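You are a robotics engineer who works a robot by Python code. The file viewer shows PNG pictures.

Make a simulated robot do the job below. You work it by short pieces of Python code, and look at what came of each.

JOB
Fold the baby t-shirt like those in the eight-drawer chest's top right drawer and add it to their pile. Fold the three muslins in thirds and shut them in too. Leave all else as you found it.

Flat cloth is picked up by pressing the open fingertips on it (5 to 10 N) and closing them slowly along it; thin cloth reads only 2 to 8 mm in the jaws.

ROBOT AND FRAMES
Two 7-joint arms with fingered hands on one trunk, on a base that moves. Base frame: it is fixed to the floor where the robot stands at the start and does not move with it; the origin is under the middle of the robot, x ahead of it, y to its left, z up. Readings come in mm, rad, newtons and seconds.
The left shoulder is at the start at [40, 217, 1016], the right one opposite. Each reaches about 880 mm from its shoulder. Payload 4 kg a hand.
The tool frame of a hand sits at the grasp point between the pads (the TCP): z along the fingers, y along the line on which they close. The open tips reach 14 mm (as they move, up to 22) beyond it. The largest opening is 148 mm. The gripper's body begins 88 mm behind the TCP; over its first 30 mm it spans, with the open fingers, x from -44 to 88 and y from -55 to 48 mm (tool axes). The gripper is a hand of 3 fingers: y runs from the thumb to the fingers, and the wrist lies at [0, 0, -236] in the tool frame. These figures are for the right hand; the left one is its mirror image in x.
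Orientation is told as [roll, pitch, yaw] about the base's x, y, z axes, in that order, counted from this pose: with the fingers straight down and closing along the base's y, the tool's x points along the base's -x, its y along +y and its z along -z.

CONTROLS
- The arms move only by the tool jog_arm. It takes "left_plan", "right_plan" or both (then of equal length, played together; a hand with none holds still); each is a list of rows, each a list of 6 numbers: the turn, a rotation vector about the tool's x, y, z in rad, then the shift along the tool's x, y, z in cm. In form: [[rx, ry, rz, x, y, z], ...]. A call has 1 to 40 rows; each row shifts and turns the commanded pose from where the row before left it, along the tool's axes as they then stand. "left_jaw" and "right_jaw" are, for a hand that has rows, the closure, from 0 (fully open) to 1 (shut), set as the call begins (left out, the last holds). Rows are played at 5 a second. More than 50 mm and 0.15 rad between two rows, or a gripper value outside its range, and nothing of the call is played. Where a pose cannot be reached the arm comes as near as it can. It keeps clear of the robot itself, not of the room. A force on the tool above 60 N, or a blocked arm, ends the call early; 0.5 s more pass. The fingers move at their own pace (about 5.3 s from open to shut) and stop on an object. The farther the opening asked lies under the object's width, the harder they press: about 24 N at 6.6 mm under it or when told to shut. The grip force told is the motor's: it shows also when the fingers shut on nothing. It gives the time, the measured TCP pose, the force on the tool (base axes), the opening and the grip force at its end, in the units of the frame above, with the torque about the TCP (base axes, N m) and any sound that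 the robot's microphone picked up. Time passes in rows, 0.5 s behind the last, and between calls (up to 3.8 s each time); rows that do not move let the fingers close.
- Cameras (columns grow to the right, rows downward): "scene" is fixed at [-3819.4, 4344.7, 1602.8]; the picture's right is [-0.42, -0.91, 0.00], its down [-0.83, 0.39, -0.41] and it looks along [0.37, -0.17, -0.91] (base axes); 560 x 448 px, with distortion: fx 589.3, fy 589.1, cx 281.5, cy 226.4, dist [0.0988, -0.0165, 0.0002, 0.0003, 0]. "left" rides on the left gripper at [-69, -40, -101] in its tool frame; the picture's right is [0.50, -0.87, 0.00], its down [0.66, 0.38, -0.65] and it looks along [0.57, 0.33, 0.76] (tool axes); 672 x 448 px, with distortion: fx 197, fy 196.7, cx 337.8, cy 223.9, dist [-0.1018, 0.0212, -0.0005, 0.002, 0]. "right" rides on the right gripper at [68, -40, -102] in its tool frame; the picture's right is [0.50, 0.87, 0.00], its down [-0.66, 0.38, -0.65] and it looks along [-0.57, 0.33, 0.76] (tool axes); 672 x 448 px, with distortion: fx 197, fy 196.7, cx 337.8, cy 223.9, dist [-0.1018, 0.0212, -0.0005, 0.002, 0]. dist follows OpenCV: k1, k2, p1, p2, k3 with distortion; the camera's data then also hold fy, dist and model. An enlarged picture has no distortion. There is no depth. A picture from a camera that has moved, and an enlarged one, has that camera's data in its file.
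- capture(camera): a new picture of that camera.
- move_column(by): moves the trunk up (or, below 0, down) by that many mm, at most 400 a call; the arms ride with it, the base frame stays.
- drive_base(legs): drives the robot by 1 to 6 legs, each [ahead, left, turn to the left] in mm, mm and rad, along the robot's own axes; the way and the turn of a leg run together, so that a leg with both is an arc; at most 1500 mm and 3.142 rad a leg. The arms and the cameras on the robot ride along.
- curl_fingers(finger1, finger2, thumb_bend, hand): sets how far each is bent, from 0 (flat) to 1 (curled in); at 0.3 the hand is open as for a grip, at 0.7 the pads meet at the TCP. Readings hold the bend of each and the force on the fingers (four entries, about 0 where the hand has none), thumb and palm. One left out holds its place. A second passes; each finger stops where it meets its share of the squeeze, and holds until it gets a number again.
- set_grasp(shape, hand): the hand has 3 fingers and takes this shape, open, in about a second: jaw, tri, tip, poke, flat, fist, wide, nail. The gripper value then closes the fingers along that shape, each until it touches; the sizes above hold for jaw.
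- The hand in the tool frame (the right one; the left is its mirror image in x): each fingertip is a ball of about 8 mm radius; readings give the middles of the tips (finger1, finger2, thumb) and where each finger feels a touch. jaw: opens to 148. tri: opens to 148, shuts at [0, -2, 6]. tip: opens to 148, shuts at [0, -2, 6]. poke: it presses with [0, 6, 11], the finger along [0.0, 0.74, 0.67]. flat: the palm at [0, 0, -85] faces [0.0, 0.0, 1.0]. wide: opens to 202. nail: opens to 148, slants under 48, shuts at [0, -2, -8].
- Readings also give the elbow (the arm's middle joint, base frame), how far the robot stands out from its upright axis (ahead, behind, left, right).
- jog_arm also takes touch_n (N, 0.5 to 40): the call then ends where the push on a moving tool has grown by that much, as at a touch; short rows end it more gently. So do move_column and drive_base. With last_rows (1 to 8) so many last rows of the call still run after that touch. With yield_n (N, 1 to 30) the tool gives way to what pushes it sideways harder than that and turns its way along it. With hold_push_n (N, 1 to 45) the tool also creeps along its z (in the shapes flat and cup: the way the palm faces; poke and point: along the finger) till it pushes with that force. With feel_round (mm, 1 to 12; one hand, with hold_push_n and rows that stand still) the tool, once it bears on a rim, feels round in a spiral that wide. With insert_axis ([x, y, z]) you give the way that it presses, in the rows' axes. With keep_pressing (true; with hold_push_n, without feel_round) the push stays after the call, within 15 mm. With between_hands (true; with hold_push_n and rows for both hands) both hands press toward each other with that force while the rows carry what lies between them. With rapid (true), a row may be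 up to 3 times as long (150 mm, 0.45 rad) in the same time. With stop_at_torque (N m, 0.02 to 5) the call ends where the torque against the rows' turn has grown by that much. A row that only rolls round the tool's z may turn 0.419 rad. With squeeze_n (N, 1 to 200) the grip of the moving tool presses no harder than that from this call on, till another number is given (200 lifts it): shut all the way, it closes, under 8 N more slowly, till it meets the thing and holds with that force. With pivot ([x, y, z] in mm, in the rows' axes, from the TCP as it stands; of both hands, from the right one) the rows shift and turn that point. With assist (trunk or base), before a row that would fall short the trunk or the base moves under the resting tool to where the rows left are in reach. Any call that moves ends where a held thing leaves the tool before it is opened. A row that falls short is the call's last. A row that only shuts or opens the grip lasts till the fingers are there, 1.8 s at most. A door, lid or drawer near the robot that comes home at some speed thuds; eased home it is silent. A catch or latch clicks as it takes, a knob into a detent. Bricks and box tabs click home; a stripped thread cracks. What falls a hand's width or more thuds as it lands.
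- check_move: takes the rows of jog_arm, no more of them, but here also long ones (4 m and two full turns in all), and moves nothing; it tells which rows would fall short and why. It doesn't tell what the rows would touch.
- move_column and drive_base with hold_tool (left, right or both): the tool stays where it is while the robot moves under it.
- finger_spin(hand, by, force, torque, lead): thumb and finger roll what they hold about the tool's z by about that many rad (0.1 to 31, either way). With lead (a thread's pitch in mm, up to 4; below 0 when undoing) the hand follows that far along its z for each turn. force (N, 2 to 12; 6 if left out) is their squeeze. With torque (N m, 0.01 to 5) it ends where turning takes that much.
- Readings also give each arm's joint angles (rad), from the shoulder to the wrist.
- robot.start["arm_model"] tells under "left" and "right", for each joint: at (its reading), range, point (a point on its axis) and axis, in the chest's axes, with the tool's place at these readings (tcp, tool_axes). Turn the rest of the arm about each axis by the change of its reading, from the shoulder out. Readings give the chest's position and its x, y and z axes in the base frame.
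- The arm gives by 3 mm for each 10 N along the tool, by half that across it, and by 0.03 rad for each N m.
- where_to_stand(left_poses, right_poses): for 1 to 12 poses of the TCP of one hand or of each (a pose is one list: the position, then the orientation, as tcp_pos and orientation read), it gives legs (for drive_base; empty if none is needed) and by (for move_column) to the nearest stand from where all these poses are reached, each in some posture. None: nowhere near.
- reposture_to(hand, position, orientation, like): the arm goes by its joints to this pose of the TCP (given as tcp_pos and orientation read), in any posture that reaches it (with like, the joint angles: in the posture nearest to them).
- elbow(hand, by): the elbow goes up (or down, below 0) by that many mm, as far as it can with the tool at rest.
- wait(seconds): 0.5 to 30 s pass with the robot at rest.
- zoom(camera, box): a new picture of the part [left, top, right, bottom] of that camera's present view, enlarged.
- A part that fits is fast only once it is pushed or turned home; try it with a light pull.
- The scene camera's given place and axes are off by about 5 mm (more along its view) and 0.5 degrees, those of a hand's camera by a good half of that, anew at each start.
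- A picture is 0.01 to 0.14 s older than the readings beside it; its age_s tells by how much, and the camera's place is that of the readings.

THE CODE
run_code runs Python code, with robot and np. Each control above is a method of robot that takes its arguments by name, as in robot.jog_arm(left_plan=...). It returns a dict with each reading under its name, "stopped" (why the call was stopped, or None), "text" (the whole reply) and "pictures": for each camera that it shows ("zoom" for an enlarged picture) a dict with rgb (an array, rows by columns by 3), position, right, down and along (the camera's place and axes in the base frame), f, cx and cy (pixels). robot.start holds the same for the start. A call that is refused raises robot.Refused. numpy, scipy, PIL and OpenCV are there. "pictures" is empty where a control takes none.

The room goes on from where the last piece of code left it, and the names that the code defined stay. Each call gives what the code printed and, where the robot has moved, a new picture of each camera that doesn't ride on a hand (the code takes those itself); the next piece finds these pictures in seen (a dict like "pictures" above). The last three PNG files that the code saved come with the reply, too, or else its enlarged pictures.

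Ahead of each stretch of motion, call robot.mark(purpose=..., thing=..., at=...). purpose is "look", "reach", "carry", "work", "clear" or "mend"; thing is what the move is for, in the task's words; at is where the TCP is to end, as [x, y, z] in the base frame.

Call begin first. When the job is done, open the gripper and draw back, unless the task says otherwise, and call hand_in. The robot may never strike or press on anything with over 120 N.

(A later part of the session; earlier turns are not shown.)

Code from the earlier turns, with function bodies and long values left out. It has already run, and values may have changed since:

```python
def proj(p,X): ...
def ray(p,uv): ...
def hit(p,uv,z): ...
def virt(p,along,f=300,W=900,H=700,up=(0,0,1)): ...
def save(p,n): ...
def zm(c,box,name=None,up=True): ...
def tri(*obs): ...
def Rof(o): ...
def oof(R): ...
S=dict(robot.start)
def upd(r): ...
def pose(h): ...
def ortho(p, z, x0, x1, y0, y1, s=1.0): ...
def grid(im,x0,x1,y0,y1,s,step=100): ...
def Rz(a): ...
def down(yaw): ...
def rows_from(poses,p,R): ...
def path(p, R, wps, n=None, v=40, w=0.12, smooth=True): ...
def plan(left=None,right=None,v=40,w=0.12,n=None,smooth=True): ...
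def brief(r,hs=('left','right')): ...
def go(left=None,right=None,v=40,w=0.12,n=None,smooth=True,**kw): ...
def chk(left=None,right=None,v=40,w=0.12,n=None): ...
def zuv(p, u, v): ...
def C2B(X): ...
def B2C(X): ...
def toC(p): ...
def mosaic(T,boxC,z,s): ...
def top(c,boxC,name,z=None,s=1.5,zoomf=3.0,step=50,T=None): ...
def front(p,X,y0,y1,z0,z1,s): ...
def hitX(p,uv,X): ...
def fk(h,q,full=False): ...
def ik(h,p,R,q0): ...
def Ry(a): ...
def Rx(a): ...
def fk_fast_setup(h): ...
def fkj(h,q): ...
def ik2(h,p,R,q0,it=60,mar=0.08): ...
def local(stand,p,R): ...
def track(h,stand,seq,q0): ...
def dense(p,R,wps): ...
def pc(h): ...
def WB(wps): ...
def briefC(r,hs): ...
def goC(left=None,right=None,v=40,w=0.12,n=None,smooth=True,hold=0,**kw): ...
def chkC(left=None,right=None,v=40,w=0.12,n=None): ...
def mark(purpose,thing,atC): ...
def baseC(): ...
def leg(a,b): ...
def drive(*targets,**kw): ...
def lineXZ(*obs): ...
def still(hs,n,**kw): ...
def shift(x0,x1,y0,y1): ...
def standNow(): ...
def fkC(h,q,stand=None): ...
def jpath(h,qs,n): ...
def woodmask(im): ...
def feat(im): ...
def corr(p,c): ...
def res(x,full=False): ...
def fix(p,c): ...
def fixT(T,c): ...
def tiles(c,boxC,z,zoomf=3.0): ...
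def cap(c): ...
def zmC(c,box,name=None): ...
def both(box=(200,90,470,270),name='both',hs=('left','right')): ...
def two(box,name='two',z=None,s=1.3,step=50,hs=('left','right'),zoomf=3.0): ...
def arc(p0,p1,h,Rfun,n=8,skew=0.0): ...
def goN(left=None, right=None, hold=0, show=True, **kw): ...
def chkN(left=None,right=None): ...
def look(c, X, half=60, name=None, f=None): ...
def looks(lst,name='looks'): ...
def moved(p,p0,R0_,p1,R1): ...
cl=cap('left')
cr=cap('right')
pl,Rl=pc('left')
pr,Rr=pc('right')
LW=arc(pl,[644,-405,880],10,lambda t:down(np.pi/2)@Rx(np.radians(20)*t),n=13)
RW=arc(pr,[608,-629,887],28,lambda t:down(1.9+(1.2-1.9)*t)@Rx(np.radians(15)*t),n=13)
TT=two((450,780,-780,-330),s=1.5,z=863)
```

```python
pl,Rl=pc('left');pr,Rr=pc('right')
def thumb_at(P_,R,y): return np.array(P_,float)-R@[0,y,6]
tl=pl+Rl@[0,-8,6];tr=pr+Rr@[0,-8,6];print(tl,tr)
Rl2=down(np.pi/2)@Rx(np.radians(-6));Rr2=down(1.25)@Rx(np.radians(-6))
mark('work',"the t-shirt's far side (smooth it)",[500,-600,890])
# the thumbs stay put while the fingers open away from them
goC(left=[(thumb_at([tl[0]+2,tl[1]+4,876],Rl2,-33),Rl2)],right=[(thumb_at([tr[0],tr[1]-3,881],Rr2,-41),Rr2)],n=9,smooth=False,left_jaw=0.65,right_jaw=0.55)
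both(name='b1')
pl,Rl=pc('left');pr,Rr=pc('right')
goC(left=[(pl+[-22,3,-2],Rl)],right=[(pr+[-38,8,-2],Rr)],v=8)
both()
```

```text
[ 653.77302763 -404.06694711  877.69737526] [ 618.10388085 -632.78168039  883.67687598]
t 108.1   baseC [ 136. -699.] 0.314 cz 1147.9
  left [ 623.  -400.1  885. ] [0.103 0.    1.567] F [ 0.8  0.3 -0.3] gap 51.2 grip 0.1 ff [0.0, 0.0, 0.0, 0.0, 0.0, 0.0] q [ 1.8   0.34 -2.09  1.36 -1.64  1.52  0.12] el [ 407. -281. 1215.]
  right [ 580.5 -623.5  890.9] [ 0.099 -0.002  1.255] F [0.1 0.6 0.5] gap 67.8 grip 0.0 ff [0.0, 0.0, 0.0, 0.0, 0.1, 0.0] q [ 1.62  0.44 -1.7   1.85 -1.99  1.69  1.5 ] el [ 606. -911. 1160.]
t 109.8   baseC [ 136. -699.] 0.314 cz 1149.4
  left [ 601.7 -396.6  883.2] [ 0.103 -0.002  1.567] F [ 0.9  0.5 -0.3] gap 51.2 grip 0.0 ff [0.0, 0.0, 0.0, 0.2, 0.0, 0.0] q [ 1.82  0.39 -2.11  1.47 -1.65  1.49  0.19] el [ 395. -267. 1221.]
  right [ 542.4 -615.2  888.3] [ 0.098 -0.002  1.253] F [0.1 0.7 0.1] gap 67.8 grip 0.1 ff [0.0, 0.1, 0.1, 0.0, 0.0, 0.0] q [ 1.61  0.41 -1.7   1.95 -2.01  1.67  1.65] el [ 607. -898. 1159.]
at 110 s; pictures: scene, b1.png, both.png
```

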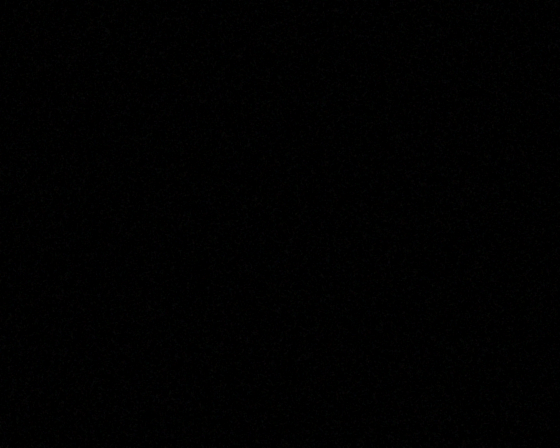

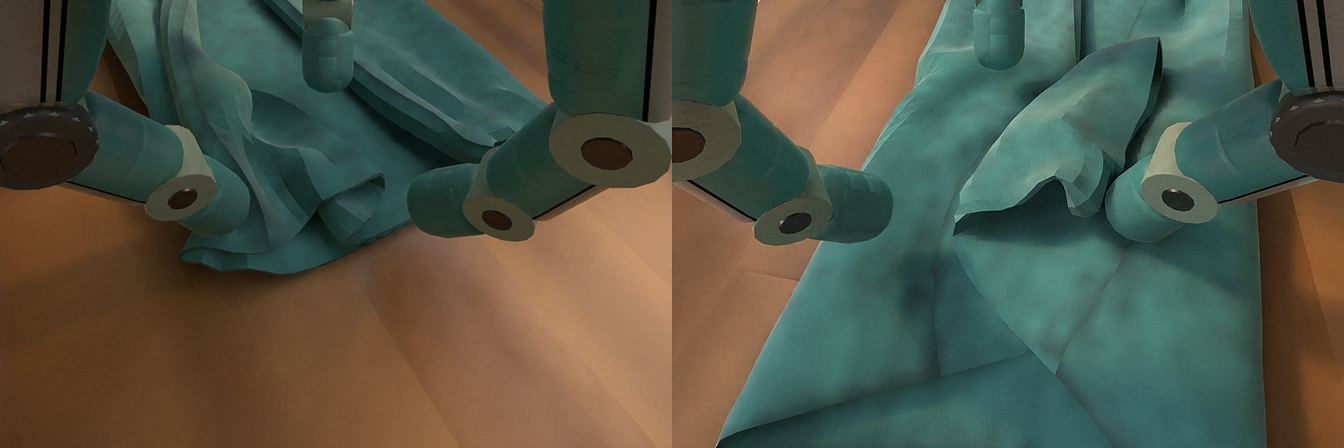

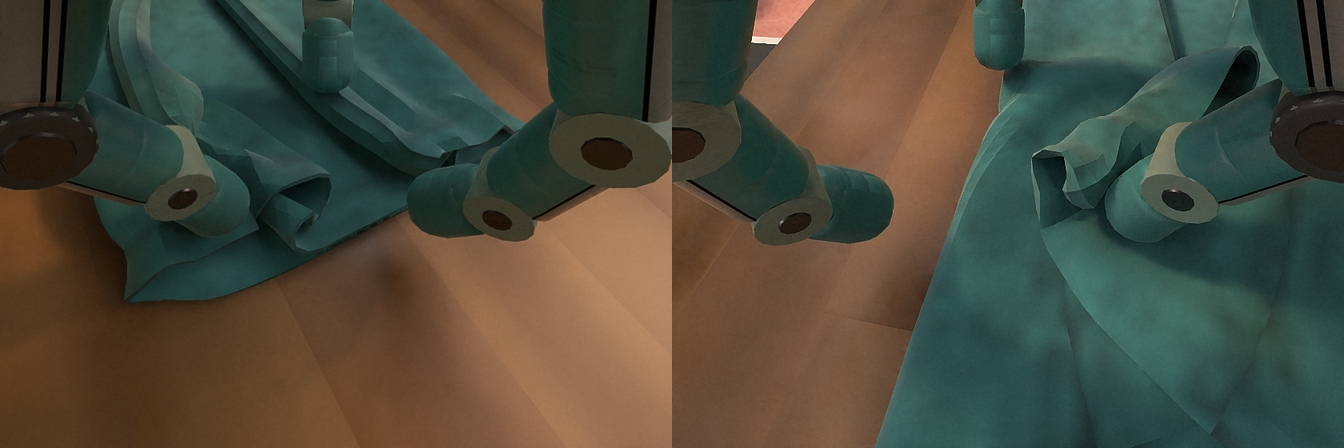

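```python
pl,Rl=pc('left');pr,Rr=pc('right')
goC(left=[(pl+[-12,0,0],Rl)],right=[(pr+[-58,22,-2],Rr)],v=9)
mark('clear',"the t-shirt",[560,-680,1000])
goC(left=[(pl+[-15,0,30],Rl),([570,-370,990],down(np.pi/2))],right=[(pr+[-65,22,30],Rr),([540,-680,1010],down(1.4))],v=35,left_jaw=0.5,right_jaw=0.5)
TT=two((450,780,-780,-330),s=1.5,z=863)
print(TT['left'][0]['position'],TT['right'][0]['position'])
o=looks([('left',[610,-410,862],100),('right',[610,-420,862],100),('left',[590,-620,862],110),('right',[590,-640,862],110)])
```

```text
t 112.1   baseC [ 136. -699.] 0.314 cz 1149.4
  left [ 589.3 -396.7  883.1] [ 0.103 -0.002  1.567] F [ 0.8  0.3 -0.2] gap 51.2 grip 0.0 ff [0.0, 0.0, 0.0, 0.0, 0.0, 0.0] q [ 1.83  0.41 -2.11  1.53 -1.66  1.48  0.23] el [ 389. -259. 1223.]
  right [ 484.  -592.8  886.4] [ 0.098 -0.002  1.253] F [-0.4 -0.4  0.3] gap 67.8 grip 0.0 ff [0.0, 0.0, 0.0, 0.1, 0.0, 0.0] q [ 1.58  0.31 -1.67  2.06 -2.06  1.69  1.86] el [ 605. -860. 1150.]
t 113.9   baseC [ 136. -699.] 0.314 cz 1149.4
  left [ 569.9 -369.4  988.9] [0.    0.    1.574] F [ 0.9 -0.1 -0.6] gap 73.0 grip 0.1 ff [0.0, 0.0, 0.1, 0.1, 0.0, 0.0] q [ 2.05  0.56 -2.07  1.69 -1.65  1.56  0.2 ] el [ 333. -227. 1287.]
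  right [ 540.5 -680.3 1010.1] [0.009 0.    1.395] F [-0.6 -0.   0.1] gap 73.6 grip 0.1 ff [0.0, 0.1, 0.1, 0.1, 0.1, 0.0] q [ 1.88  0.56 -1.62  2.12 -1.87  1.86  1.44] el [ 588. -957. 1249.]
[ 610.66112794 -298.75825524 1090.34884807] [ 568.08534906 -755.43284053 1109.31831732]
at 114 s; pictures: scene, two.png, looks.png
```

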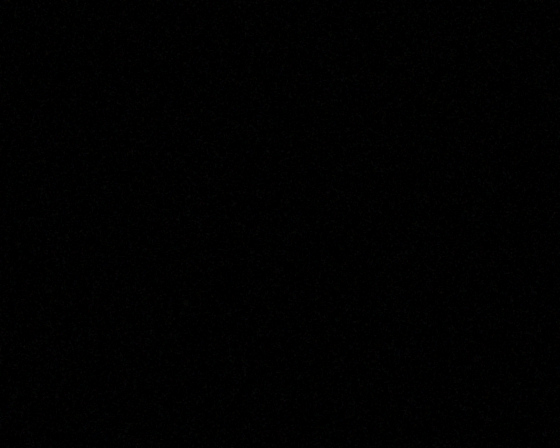

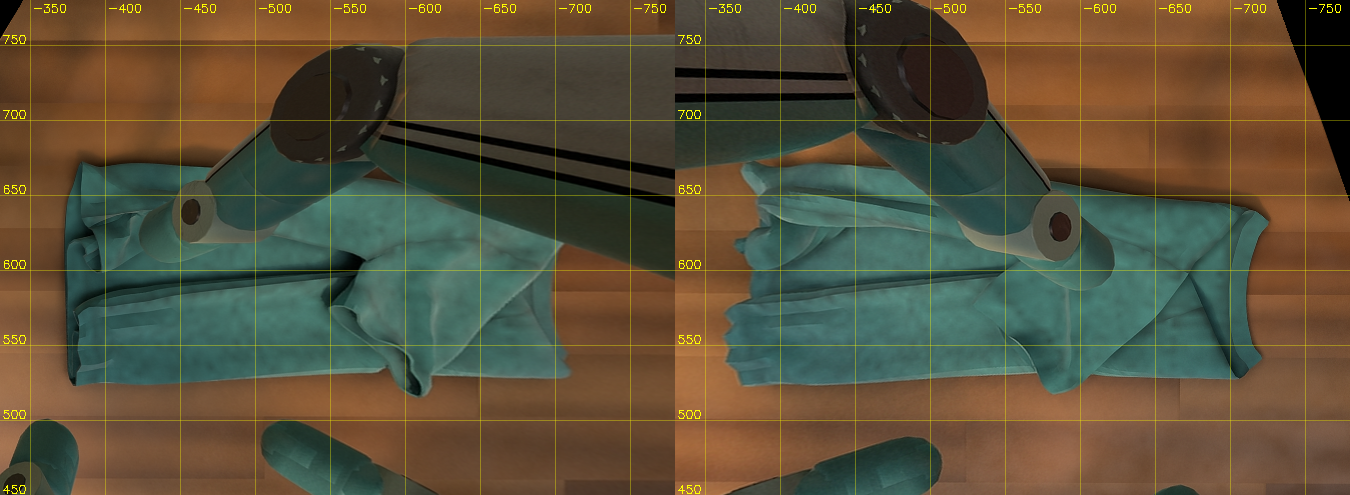

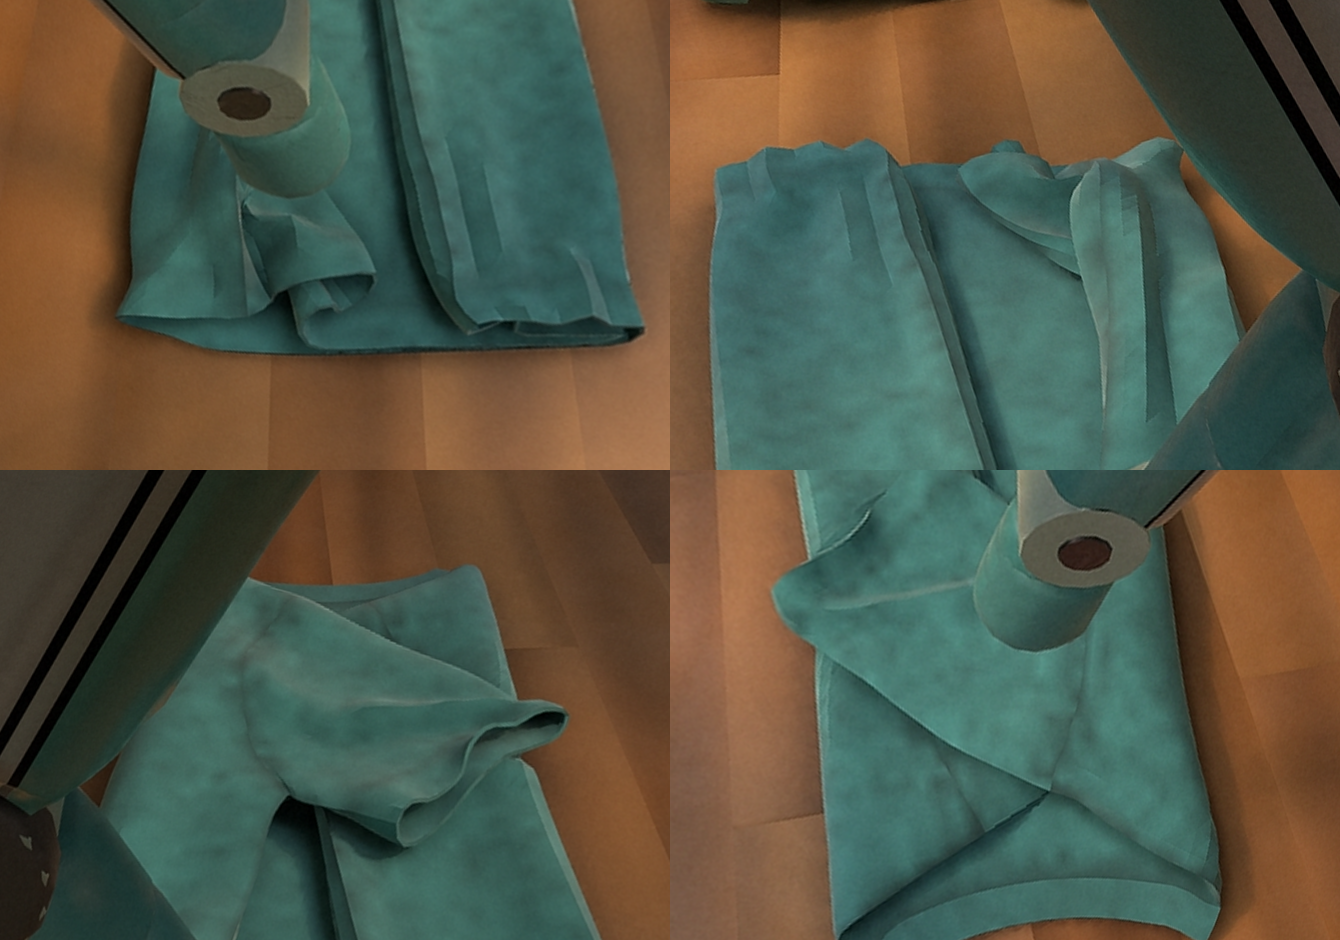

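```python
Rs=down(np.radians(120));c0=np.array([586,-689.5,882.])
mark('work',"the t-shirt's shoulders (widen the folds)",[592,-705,873])
goC(right=[(c0+[0,0,30],Rs),(c0,Rs)],v=35,right_jaw=0.57)
still(['right'],5,hold_push_n=3)
pr,Rr=pc('right');print([np.round(pr+Rr@np.array(t)) for t in S['right_fingertips']])
both(hs=('right',),box=(140,40,540,306),name='b1')
goC(right=[(pr+[3,-8,0],Rr)],n=6,smooth=False,right_jaw=0.36,hold_push_n=3)
pr,Rr=pc('right');print([np.round(pr+Rr@np.array(t)) for t in S['right_fingertips']])
both(hs=('right',),box=(140,40,540,306),name='b2')
TT=two((480,720,-780,-480),s=2.2,z=861)
```

```text
t 116.0   baseC [ 136. -699.] 0.314 cz 1149.4
  right [ 586.7 -690.   881.9] [-2.000e-03  3.000e-03  2.096e+00] F [-0.7  0.3  1. ] gap 62.4 grip 0.0 ff [0.0, 0.0, 0.1, 0.0, 0.1, 0.1] q [ 1.7   0.58 -1.84  2.03 -2.05  1.61  0.74] el [ 598. -963. 1183.]
t 117.1   baseC [ 136. -699.] 0.314 cz 1149.4
  right [ 586.4 -690.1  880.4] [-2.000e-03  3.000e-03  2.094e+00] F [-0.4  0.2  0.9] gap 62.4 grip 0.0 ff [0.1, 0.0, 0.0, 0.1, 0.1, 0.0] q [ 1.7   0.59 -1.84  2.03 -2.05  1.61  0.75] el [ 598. -963. 1182.]
  >> left_mean force: [0.71, 0.39, -0.53]
  >> right_mean force: [-0.57, 0.06, 0.96]
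[array([ 587., -730.,  875.]), array([ 552., -671.,  875.]), array([ 621., -671.,  875.])]
t 119.0   baseC [ 136. -699.] 0.314 cz 1149.4
  right [ 589.6 -697.7  878.1] [-2.000e-03  3.000e-03  2.094e+00] F [-0.3  1.   0.3] gap 94.4 grip 0.1 ff [0.1, 0.0, 0.1, 0.0, 0.0, 0.1] q [ 1.69  0.61 -1.85  2.04 -2.06  1.6   0.73] el [ 597. -971. 1180.]
[array([ 590., -753.,  873.]), array([ 542., -670.,  872.]), array([ 638., -670.,  872.])]
at 119 s; pictures: scene, b1.png, b2.png, two.png
```

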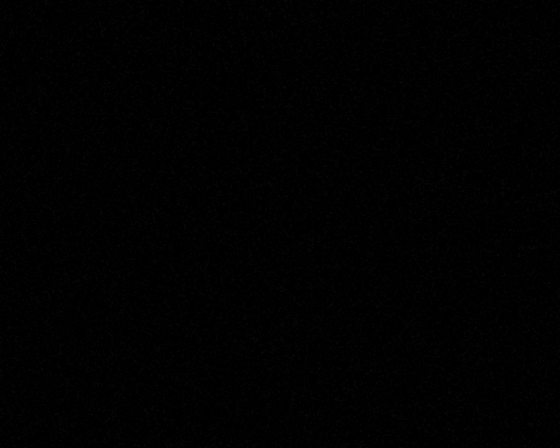

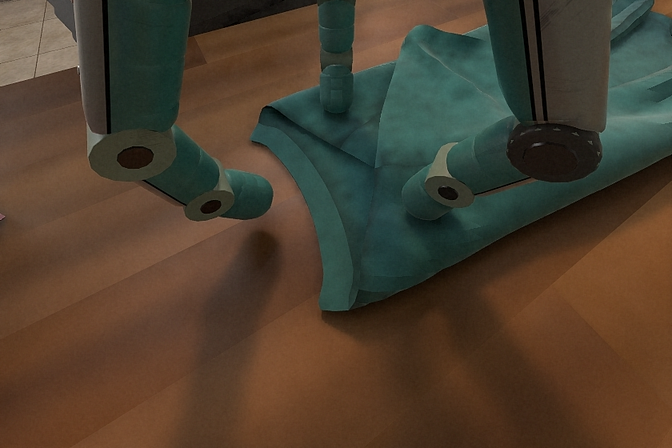

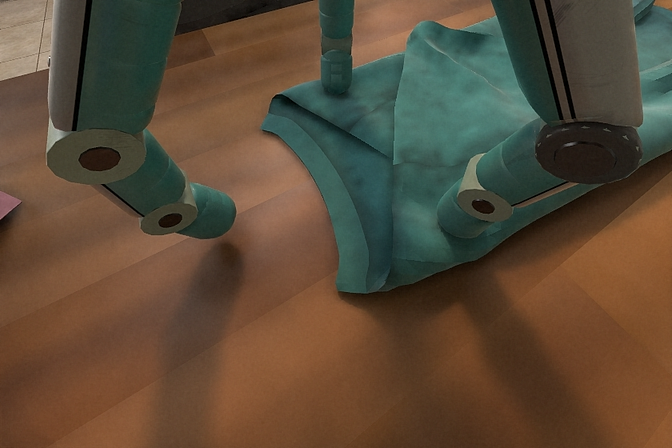

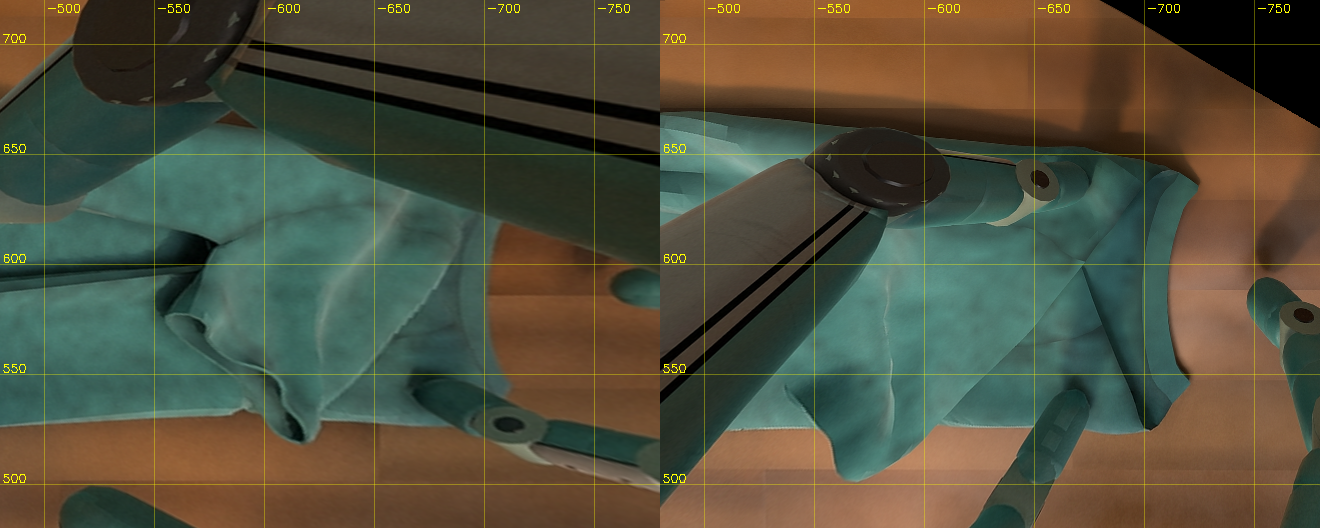

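```python
pr,Rr=pc('right')
goC(right=[([pr[0],pr[1],872.5],Rr)],n=2)
pr,Rr=pc('right')
goC(right=[(pr+[5,-12,0],Rr)],n=8,smooth=False,right_jaw=0.04)
pr,Rr=pc('right');print([np.round(pr+Rr@np.array(t)) for t in S['right_fingertips']])
both(hs=('right',),box=(140,40,540,306),name='b2')
TT=two((480,720,-780,-480),s=2.2,z=861)
```

```text
t 119.9   baseC [ 136. -699.] 0.314 cz 1149.4
  right [ 589.6 -697.5  873.3] [-2.000e-03  0.000e+00  2.094e+00] F [-0.4  0.   3.7] gap 95.4 grip 0.0 ff [0.0, 0.1, 0.0, 0.0, 0.0, 0.0] q [ 1.68  0.61 -1.85  2.03 -2.06  1.59  0.74] el [ 597. -971. 1177.]
t 121.8   baseC [ 136. -699.] 0.314 cz 1149.4
  right [ 594.3 -708.9  872.3] [0.    0.    2.094] F [-1.   1.4  1.2] gap 141.4 grip 0.1 ff [0.0, 0.0, 0.0, 0.0, 0.0, 0.0] q [ 1.68  0.64 -1.86  2.04 -2.06  1.59  0.71] el [ 595. -982. 1177.]
[array([ 594., -787.,  867.]), array([ 525., -668.,  867.]), array([ 662., -669.,  866.])]
at 122 s; pictures: scene, b2.png, two.png
```

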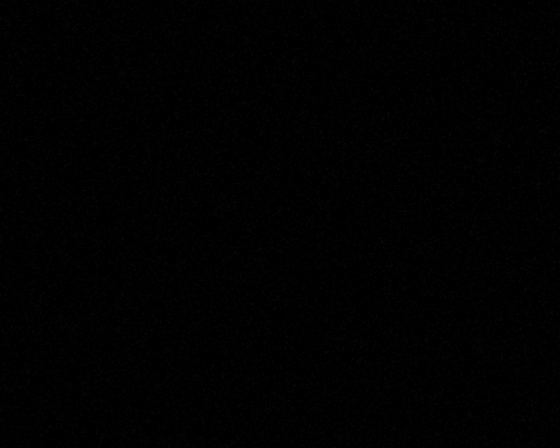

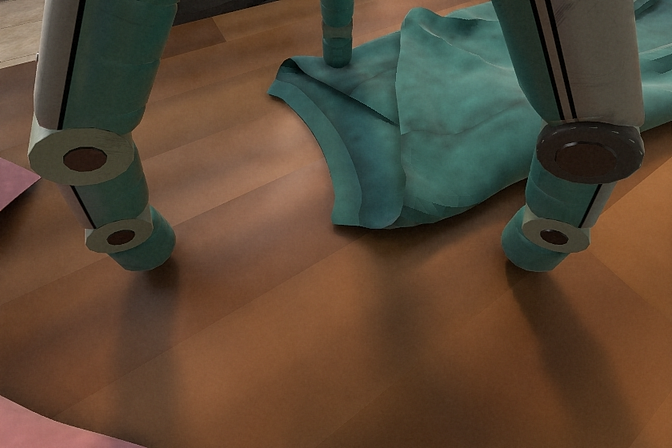

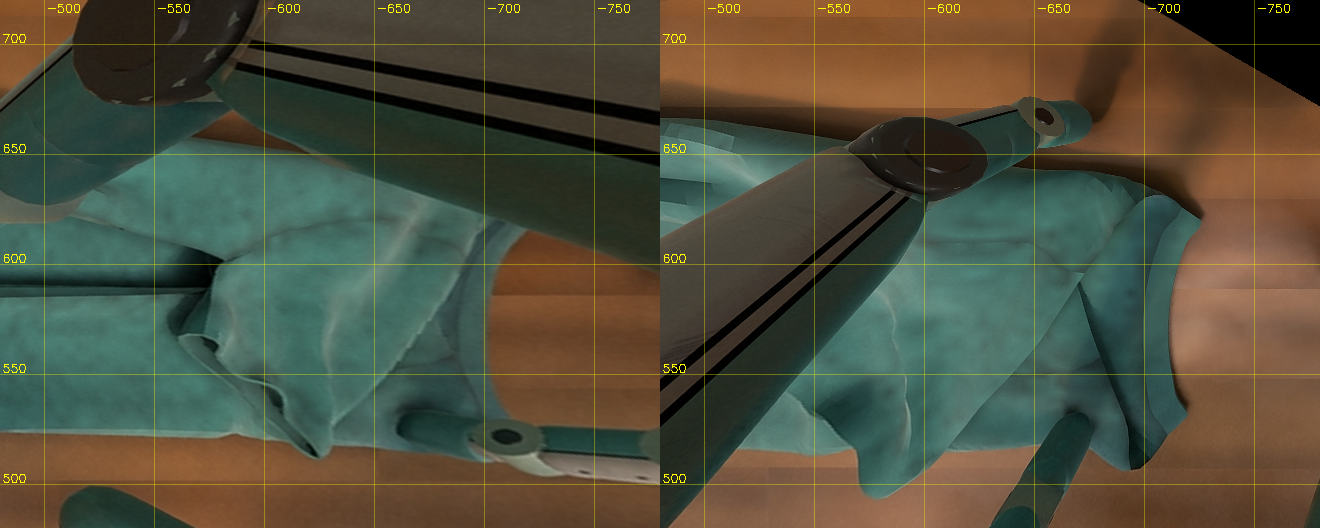

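```python
pr,Rr=pc('right')
mark('reach',"the t-shirt's hem",[600,-395,875])
goC(left=[([598,-390,935],down(np.pi))],right=[(pr+[0,0,50],Rr),([590,-760,1000],down(1.8)),([600,-900,1060],down(1.2))],v=40,w=0.14,left_jaw=0.72,right_jaw=0.3)
TT=two((480,720,-780,-330),s=1.5,z=859)
print(TT['left'][0]['position'],TT['right'][0]['position'])
o=looks([('left',[600,-400,862],90),('right',[590,-640,862],120)])
```

```text
t 125.1   baseC [ 136. -699.] 0.314 cz 1148.1
  left [ 598.5 -391.2  934.7] [7.000e-03 2.000e-03 3.138e+00] F [ 0.7  0.2 -0.4] gap 40.6 grip 0.0 ff [0.1, 0.1, 0.0, 0.0, 0.1, 0.0] q [ 1.9   0.48 -2.03  1.6  -1.71  1.51  1.82] el [ 367. -242. 1246.]
  right [ 600.2 -901.  1060.1] [-0.007 -0.002  1.204] F [0.  0.1 0.3] gap 102.1 grip 0.1 ff [0.1, 0.1, 0.0, 0.1, 0.0, 0.0] q [ 2.2   1.14 -1.84  2.09 -1.93  2.12  0.88] el [  479. -1152.  1247.]
[ 528.30324619 -349.12534706 1036.03424979] [ 611.80303684 -979.33132432 1160.0092266 ]
at 125 s; pictures: scene, two.png, looks.png
```

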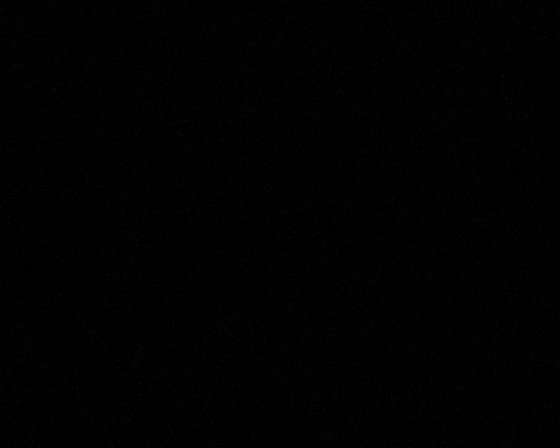

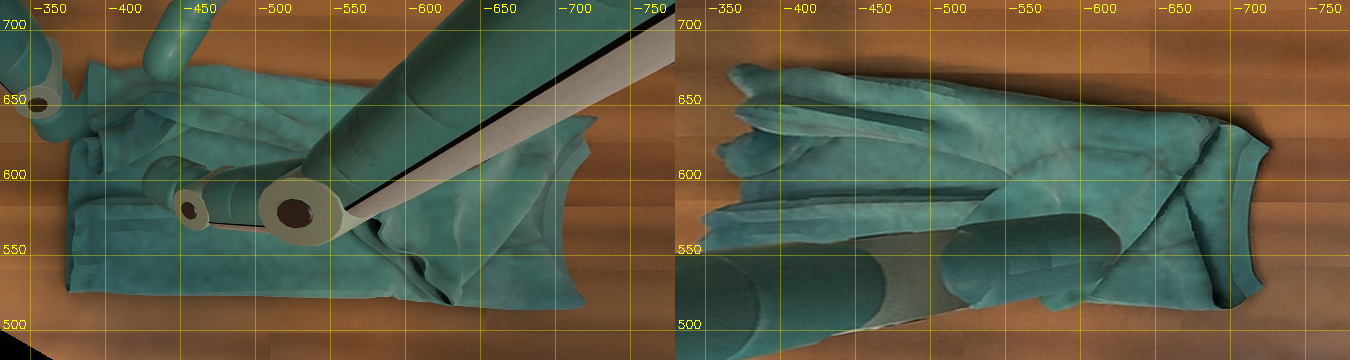

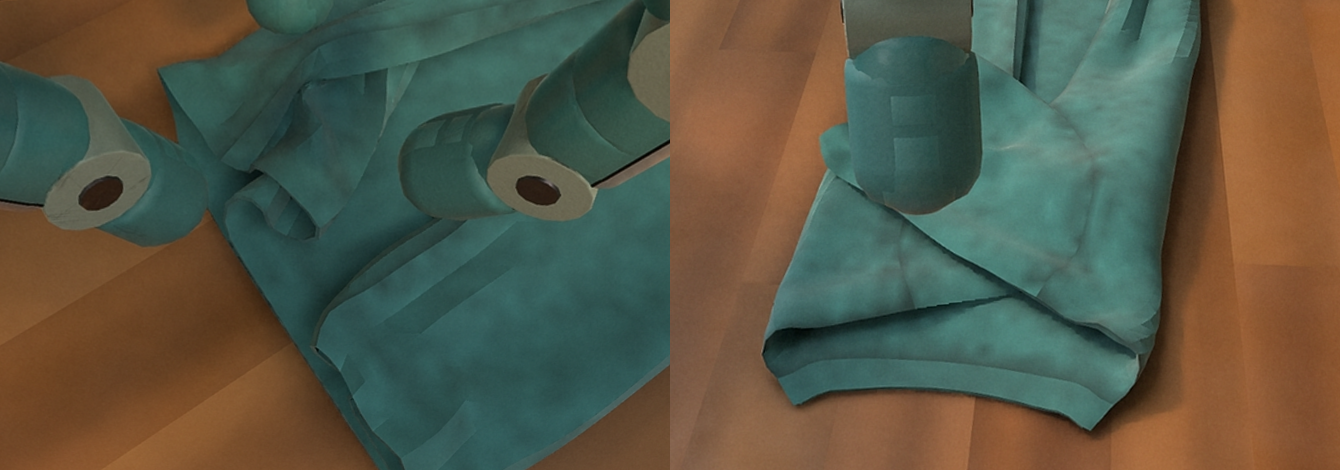

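```python
Rg=down(np.pi)@Rx(np.radians(-2.5));g=np.array([602,-405.5,875.])
goC(left=[(g,Rg)],v=25,left_jaw=0.68)
still(['left'],4,hold_push_n=8)
both(hs=('left',),name='b1')
pl,Rl=pc('left')
goC(left=[(pl+[0,-11,0],Rl)],n=8,smooth=False,hold=2,left_jaw=1.0,hold_push_n=8)
both(hs=('left',),name='b2')
pl,Rl=pc('left')
mark('work',"the t-shirt's hem (half fold)",[582,-680,890])
goC(left=[(pl+[0,-4,18],Rl),(pl+[0,-20,45],Rl)],v=12)
o=looks([('left',[600,-420,895],90),('right',[600,-440,890],110)])
```

```text
t 126.3   baseC [ 136. -699.] 0.314 cz 1148.2
  left [ 601.8 -405.1  874.8] [ 3.700e-02 -3.000e-03 -3.136e+00] F [0.2 0.5 0.6] gap 46.1 grip 0.0 ff [0.0, 0.0, 0.1, 0.0, 0.0, 0.0] q [ 1.78  0.46 -2.02  1.58 -1.75  1.41  1.89] el [ 382. -246. 1205.]
t 127.4   baseC [ 136. -699.] 0.314 cz 1148.2
  left [ 601.9 -405.5  872.3] [ 0.042  0.    -3.136] F [-0.1  0.7  7.1] gap 47.0 grip 0.1 ff [0.1, 0.0, 0.0, 0.0, 0.1, 0.0] q [ 1.77  0.46 -2.02  1.58 -1.75  1.4   1.89] el [ 382. -245. 1202.]
  >> left_mean force: [0.12, 0.54, 4.87]
  >> right_mean force: [0.07, -0.27, 0.28]
t 130.0   baseC [ 136. -699.] 0.314 cz 1148.2
  left [ 602.2 -416.4  872.3] [ 4.000e-02  2.000e-03 -3.135e+00] F [1.2 1.1 6.8] gap 3.5 grip 24.2 ff [0.1, 0.1, 0.0, 0.1, 0.0, 0.0] q [ 1.77  0.45 -2.02  1.58 -1.76  1.4   1.92] el [ 386. -250. 1202.]
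  >> left_mean force: [0.28, 1.77, 8.79]
  >> right_mean force: [-0.18, -0.3, 0.43]
t 131.9   baseC [ 136. -699.] 0.314 cz 1148.0
  left [ 601.6 -436.7  914.3] [ 0.04   0.    -3.136] F [ 0.8  0.2 -0.7] gap 3.2 grip 23.8 ff [0.0, 0.0, 0.0, 0.1, 0.0, 0.1] q [ 1.84  0.42 -1.98  1.61 -1.72  1.47  1.93] el [ 387. -259. 1229.]
at 132 s; pictures: scene, b1.png, b2.png, looks.png
```

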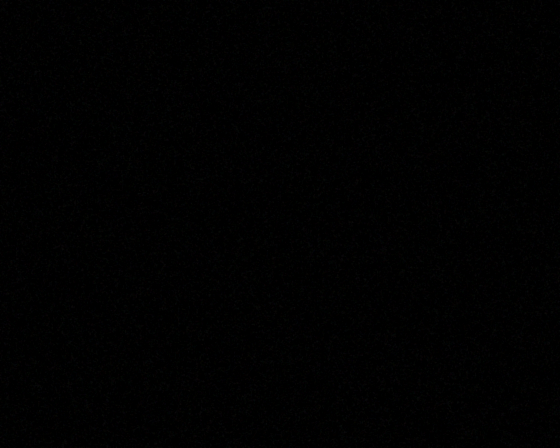

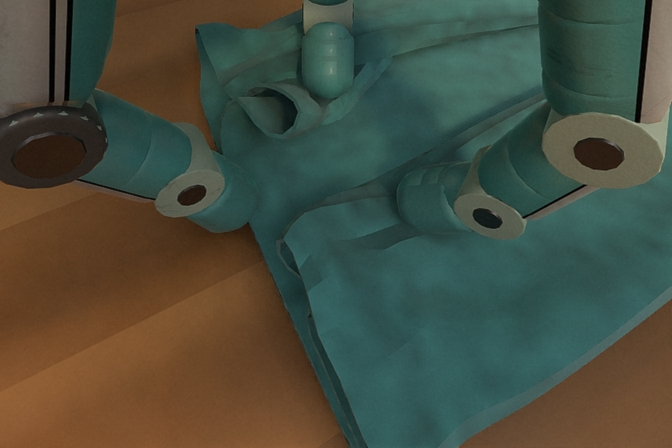

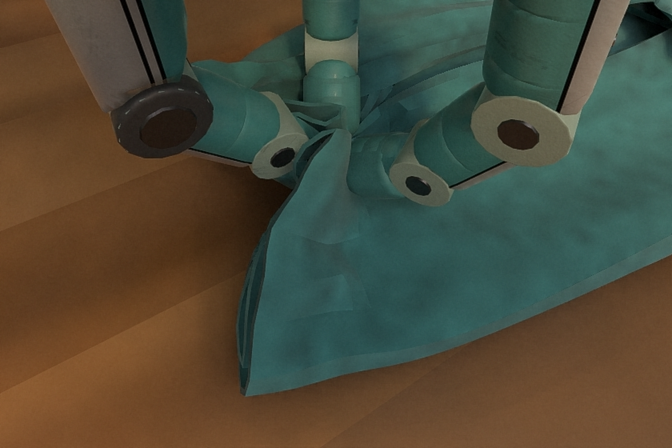

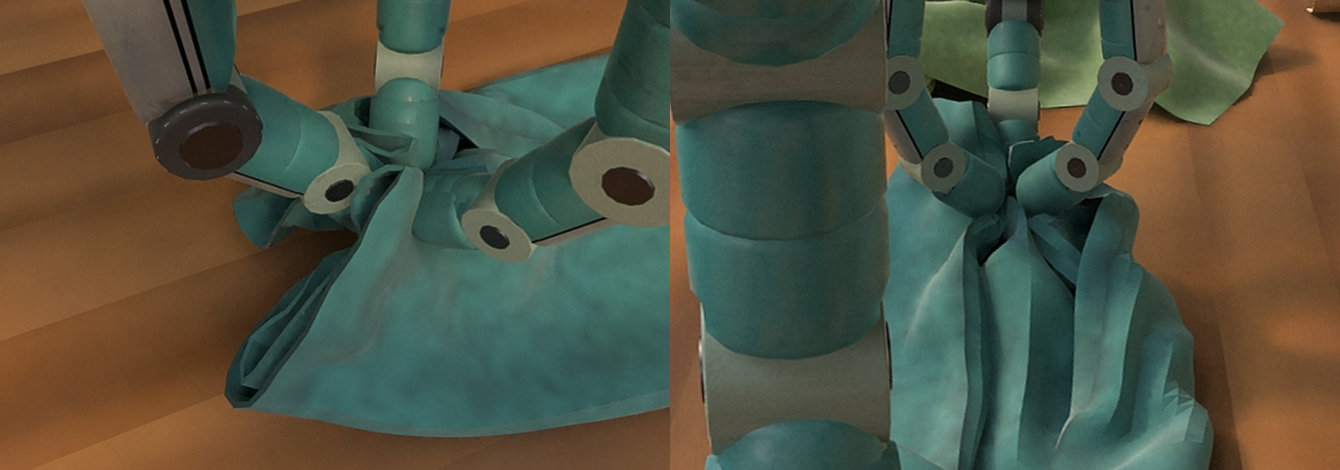

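```python
pl,Rl=pc('left')
LW=[]
ph0=np.arctan2((pl[2]-872)/100,(pl[1]+543)/121);ph1=np.pi-np.arcsin((897-872)/100)
for t in np.linspace(0,1,17)[1:]:
    ph=ph0+(ph1-ph0)*t
    LW.append((np.array([602+(581-602)*t,-543+(110+ (124-110)*t)*np.cos(ph)+ (pl[1]+543-110*np.cos(ph0))*(1-t),872+100*np.sin(ph)]),down(np.pi-0.06*t)@Rx(np.radians(-2.5+37.5*t))))
print(np.round([p for p,_ in LW]))
if chkN(LW): goN(LW)
TT=two((480,720,-780,-430),s=1.8,z=866)
print(TT['left'][0]['position'])
o=looks([('left',[585,-620,875],110),('right',[585,-650,875],110)])
```

```text
[[ 601. -445.  929.]
 [ 599. -455.  940.]
 [ 598. -468.  951.]
 [ 597. -482.  959.]
 [ 595. -498.  966.]
 [ 594. -515.  970.]
 [ 593. -533.  972.]
 [ 592. -551.  972.]
 [ 590. -569.  969.]
 [ 589. -587.  964.]
 [ 588. -604.  957.]
 [ 586. -620.  948.]
 [ 585. -634.  937.]
 [ 584. -646.  925.]
 [ 582. -656.  911.]
 [ 581. -663.  897.]]
left hand would fall short: row 15, 16 (row 15: the arm would meet the other arm; short by 4.0 mm and 0.017 rad; the last pose is in reach with the trunk moved by -100.0 mm; with assist the robot looks for a place from which the rows are in reach)
[ 531.23721097 -391.93617126 1014.18694758]
at 132 s; pictures: scene, two.png, looks.png
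```

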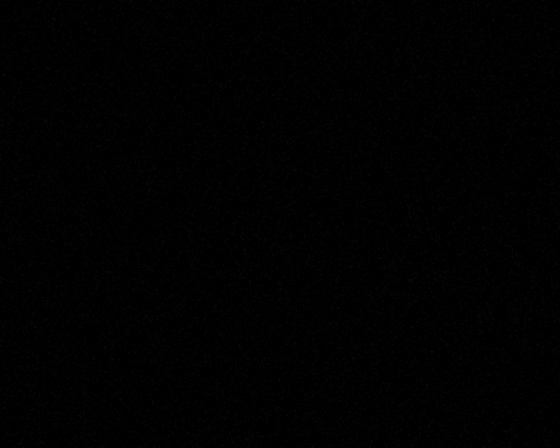

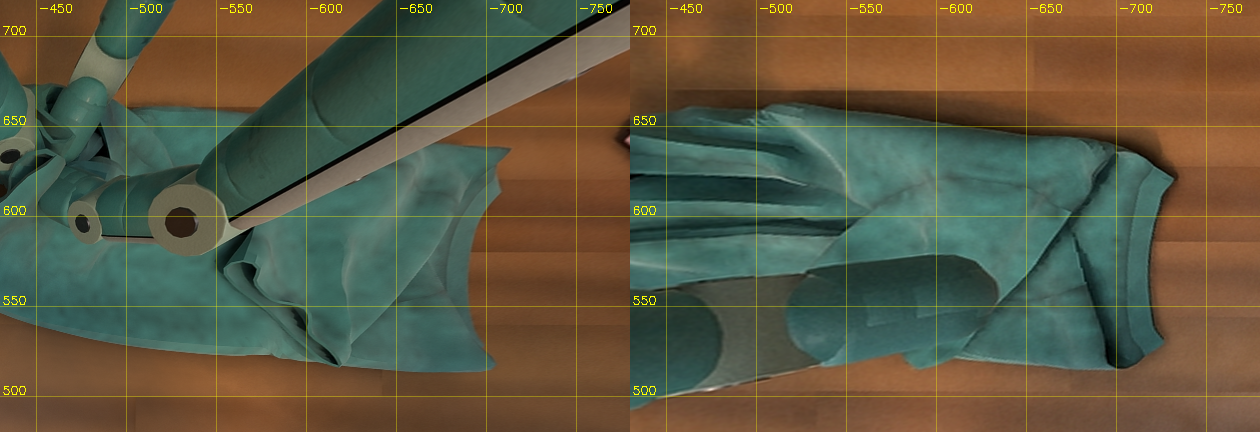

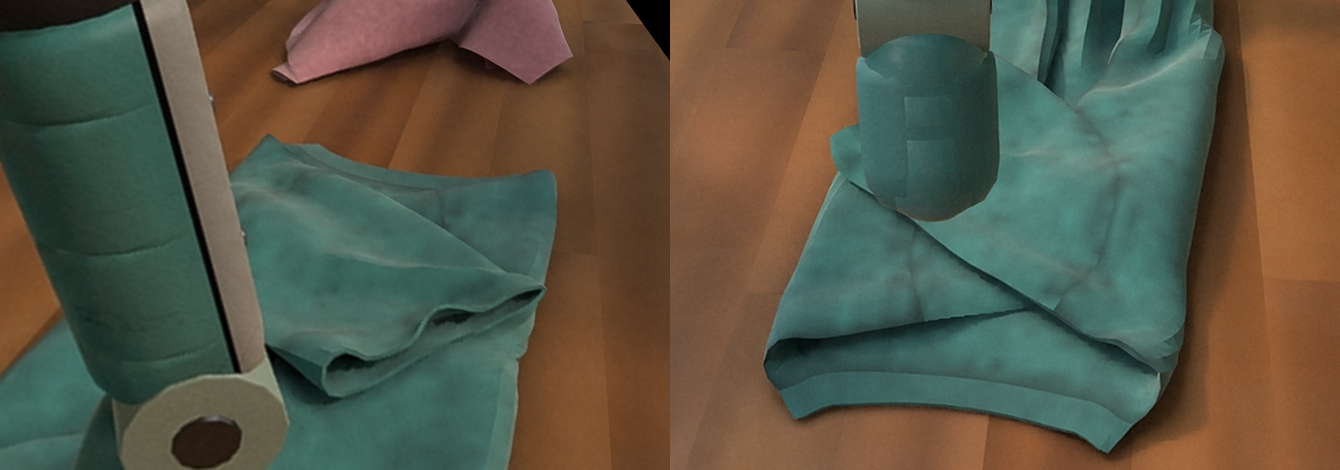

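```python
pr,Rr=pc('right')
RW=path(pr,Rr,[(np.array([570,-980,1070.]),down(1.05))],n=16)
if chkN(LW,RW): goN(LW,RW)
TT=two((480,720,-780,-430),s=1.8,z=866)
print(TT['left'][0]['position'])
o=looks([('left',[585,-620,875],110),('right',[585,-650,875],110)])
```

```text
every row is in reach
t 136.8   baseC [ 136. -699.] 0.314 cz 1148.2
  left [ 580.3 -662.1  897.2] [-0.609  0.     3.079] F [0.5 0.4 1.7] gap 3.2 grip 24.2 ff [0.0, 0.0, 0.1, 0.1, 0.0, 0.0] q [ 1.6  -0.4  -1.81  1.24 -2.64  2.48  1.83] el [ 469. -540. 1152.]
  right [ 569.6 -978.5 1071.1] [ 0.004 -0.003  1.052] F [-0.6 -0.8  0.4] gap 102.1 grip 0.1 ff [0.1, 0.0, 0.0, 0.0, 0.0, 0.0] q [ 2.37  1.36 -1.9   2.13 -2.07  2.37  0.75] el [  426. -1201.  1218.]
[ 508.53567677 -681.65686124 1003.98698772]
at 137 s; pictures: scene, two.png, looks.png
```

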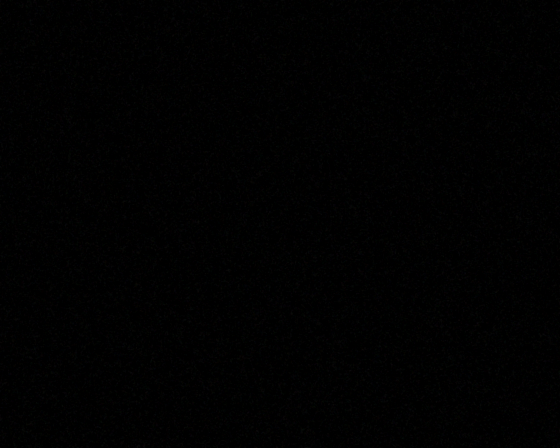

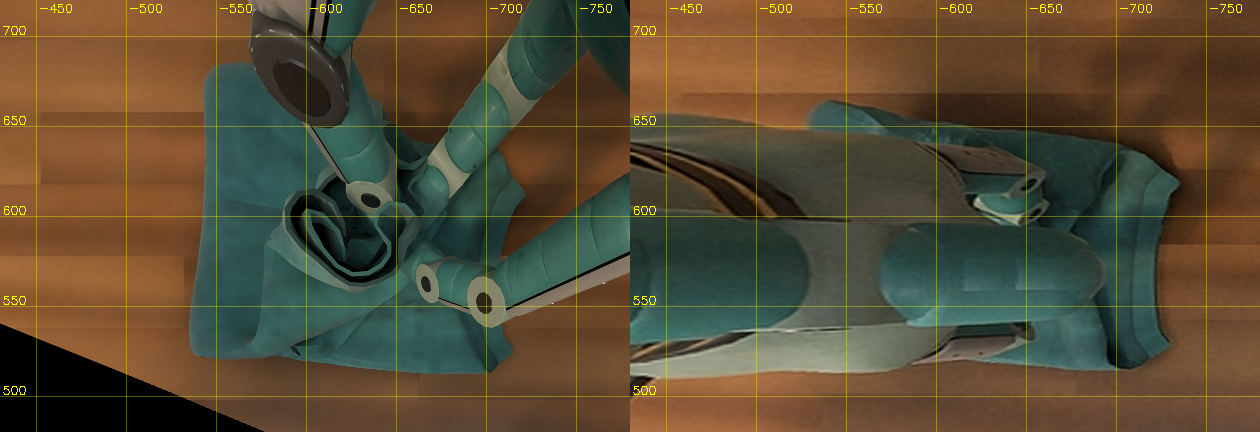

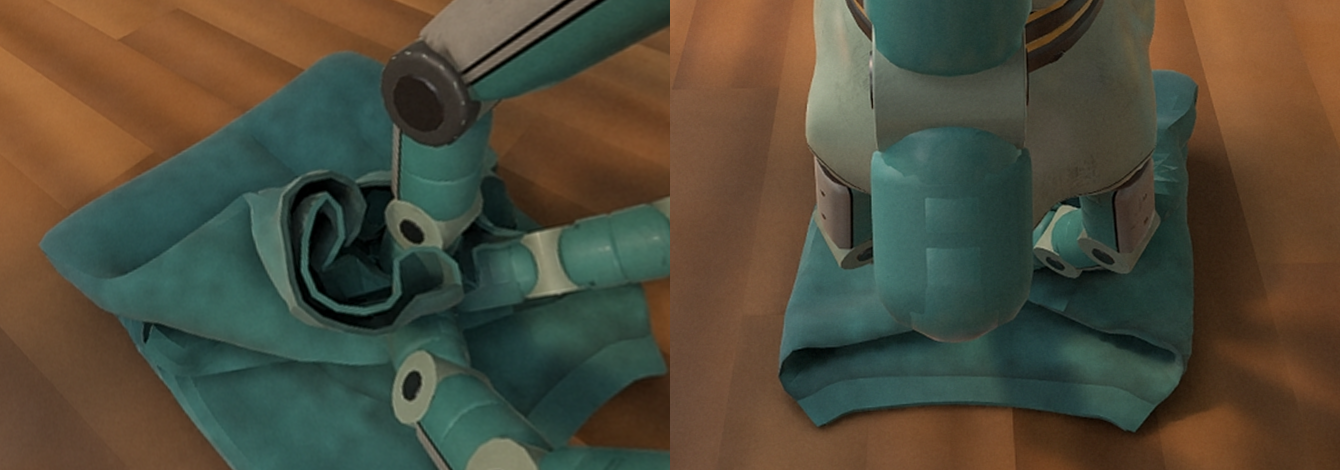

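```python
pl,Rl=pc('left');tl=pl+Rl@[0,-9,6];print(tl)
Rl2=down(np.pi-0.06)@Rx(np.radians(0))
mark('work',"the t-shirt's hem (smooth it)",[578,-750,890])
goC(left=[(thumb_at([tl[0],tl[1],887],Rl2,-33),Rl2)],n=9,smooth=False,left_jaw=0.65)
o=looks([('left',[585,-630,880],110),('right',[585,-650,875],110)],'l1')
pl,Rl=pc('left')
goC(left=[(pl+[-3,-52,-4],Rl)],v=9)
o=looks([('left',[585,-650,880],110),('right',[585,-650,875],110)],'l2')
```

```text
[ 580.92664194 -651.28808135  897.42710488]
t 139.2   baseC [ 136. -699.] 0.314 cz 1148.4
  left [ 578.3 -684.4  892.3] [-2.000e-03 -3.000e-03  3.077e+00] F [ 0.6  0.9 -0.2] gap 53.1 grip 0.0 ff [0.1, 0.0, 0.1, 0.1, 0.0, 0.0] q [ 1.43 -0.09 -1.46  1.52 -2.43  2.08  2.08] el [ 466. -428. 1103.]
t 141.0   baseC [ 136. -699.] 0.314 cz 1148.4
  left [ 575.5 -736.   888.8] [-3.000e-03 -3.000e-03  3.077e+00] F [ 0.2  0.2 -0.2] gap 53.1 grip 0.0 ff [0.0, 0.1, 0.0, 0.0, 0.0, 0.1] q [ 1.43 -0.22 -1.47  1.42 -2.44  2.07  2.11] el [ 469. -476. 1102.]
at 141 s; pictures: scene, l1.png, l2.png
```

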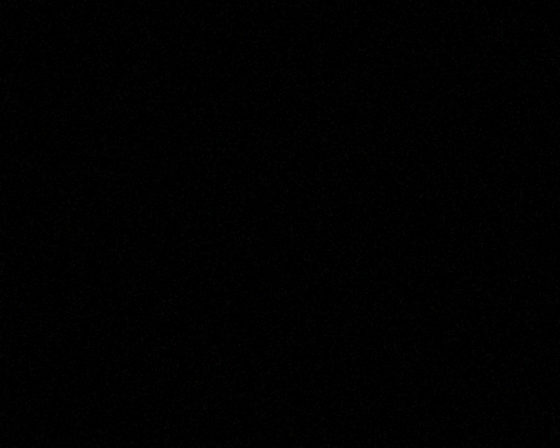

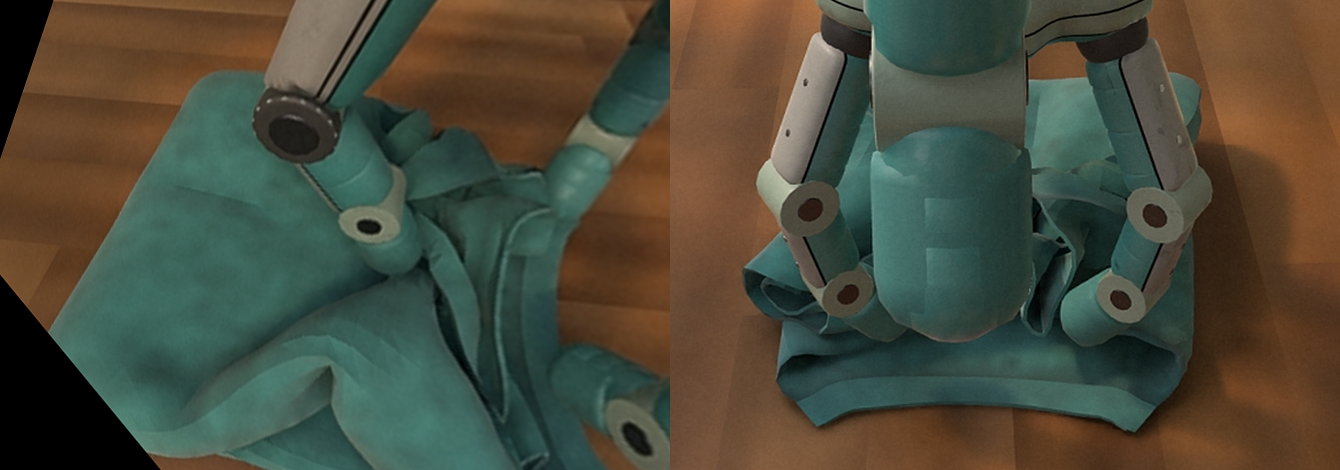

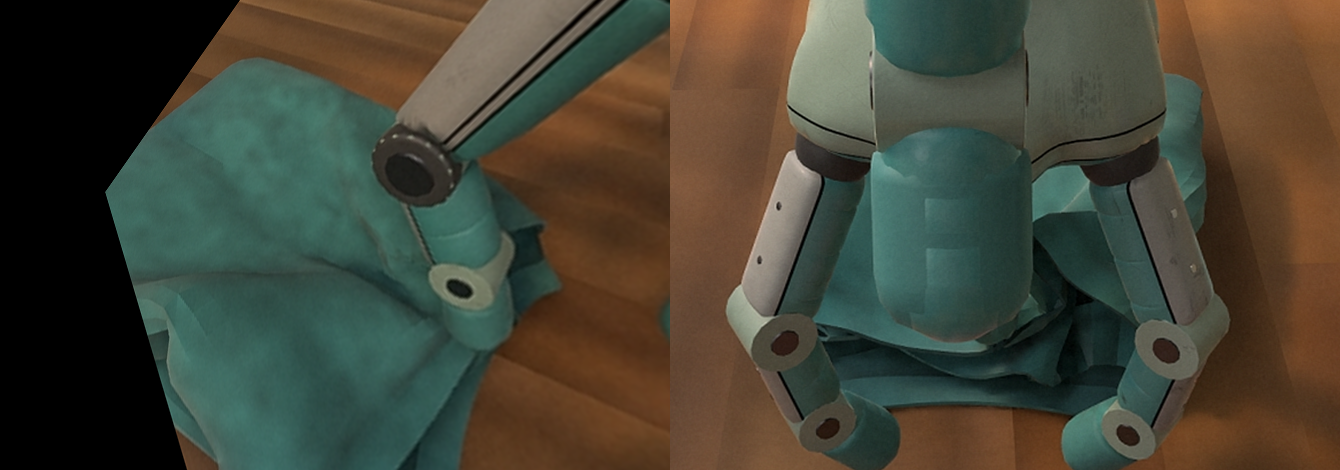

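```python
pl,Rl=pc('left')
mark('look',"the folded t-shirt",[590,-600,1000])
goC(left=[(pl+[0,-5,35],Rl),([600,-610,1000],down(2.6))],v=35,left_jaw=0.35)
TT=two((470,720,-780,-480),s=2.1,z=872)
print(TT['left'][0]['position'])
o=looks([('left',[585,-640,875],120),('right',[585,-650,875],110)])
```

```text
t 143.3   baseC [ 136. -699.] 0.314 cz 1148.4
  left [ 600.  -610.3 1000.3] [-2.000e-03  0.000e+00  2.602e+00] F [ 0.4  0.1 -0.3] gap 94.7 grip 0.1 ff [0.0, 0.1, 0.1, 0.0, 0.0, 0.0] q [ 1.7   0.07 -1.46  1.51 -2.17  2.1   1.46] el [ 453. -371. 1199.]
[ 560.63618394 -538.84910218 1101.84923384]
at 143 s; pictures: scene, two.png, looks.png
```

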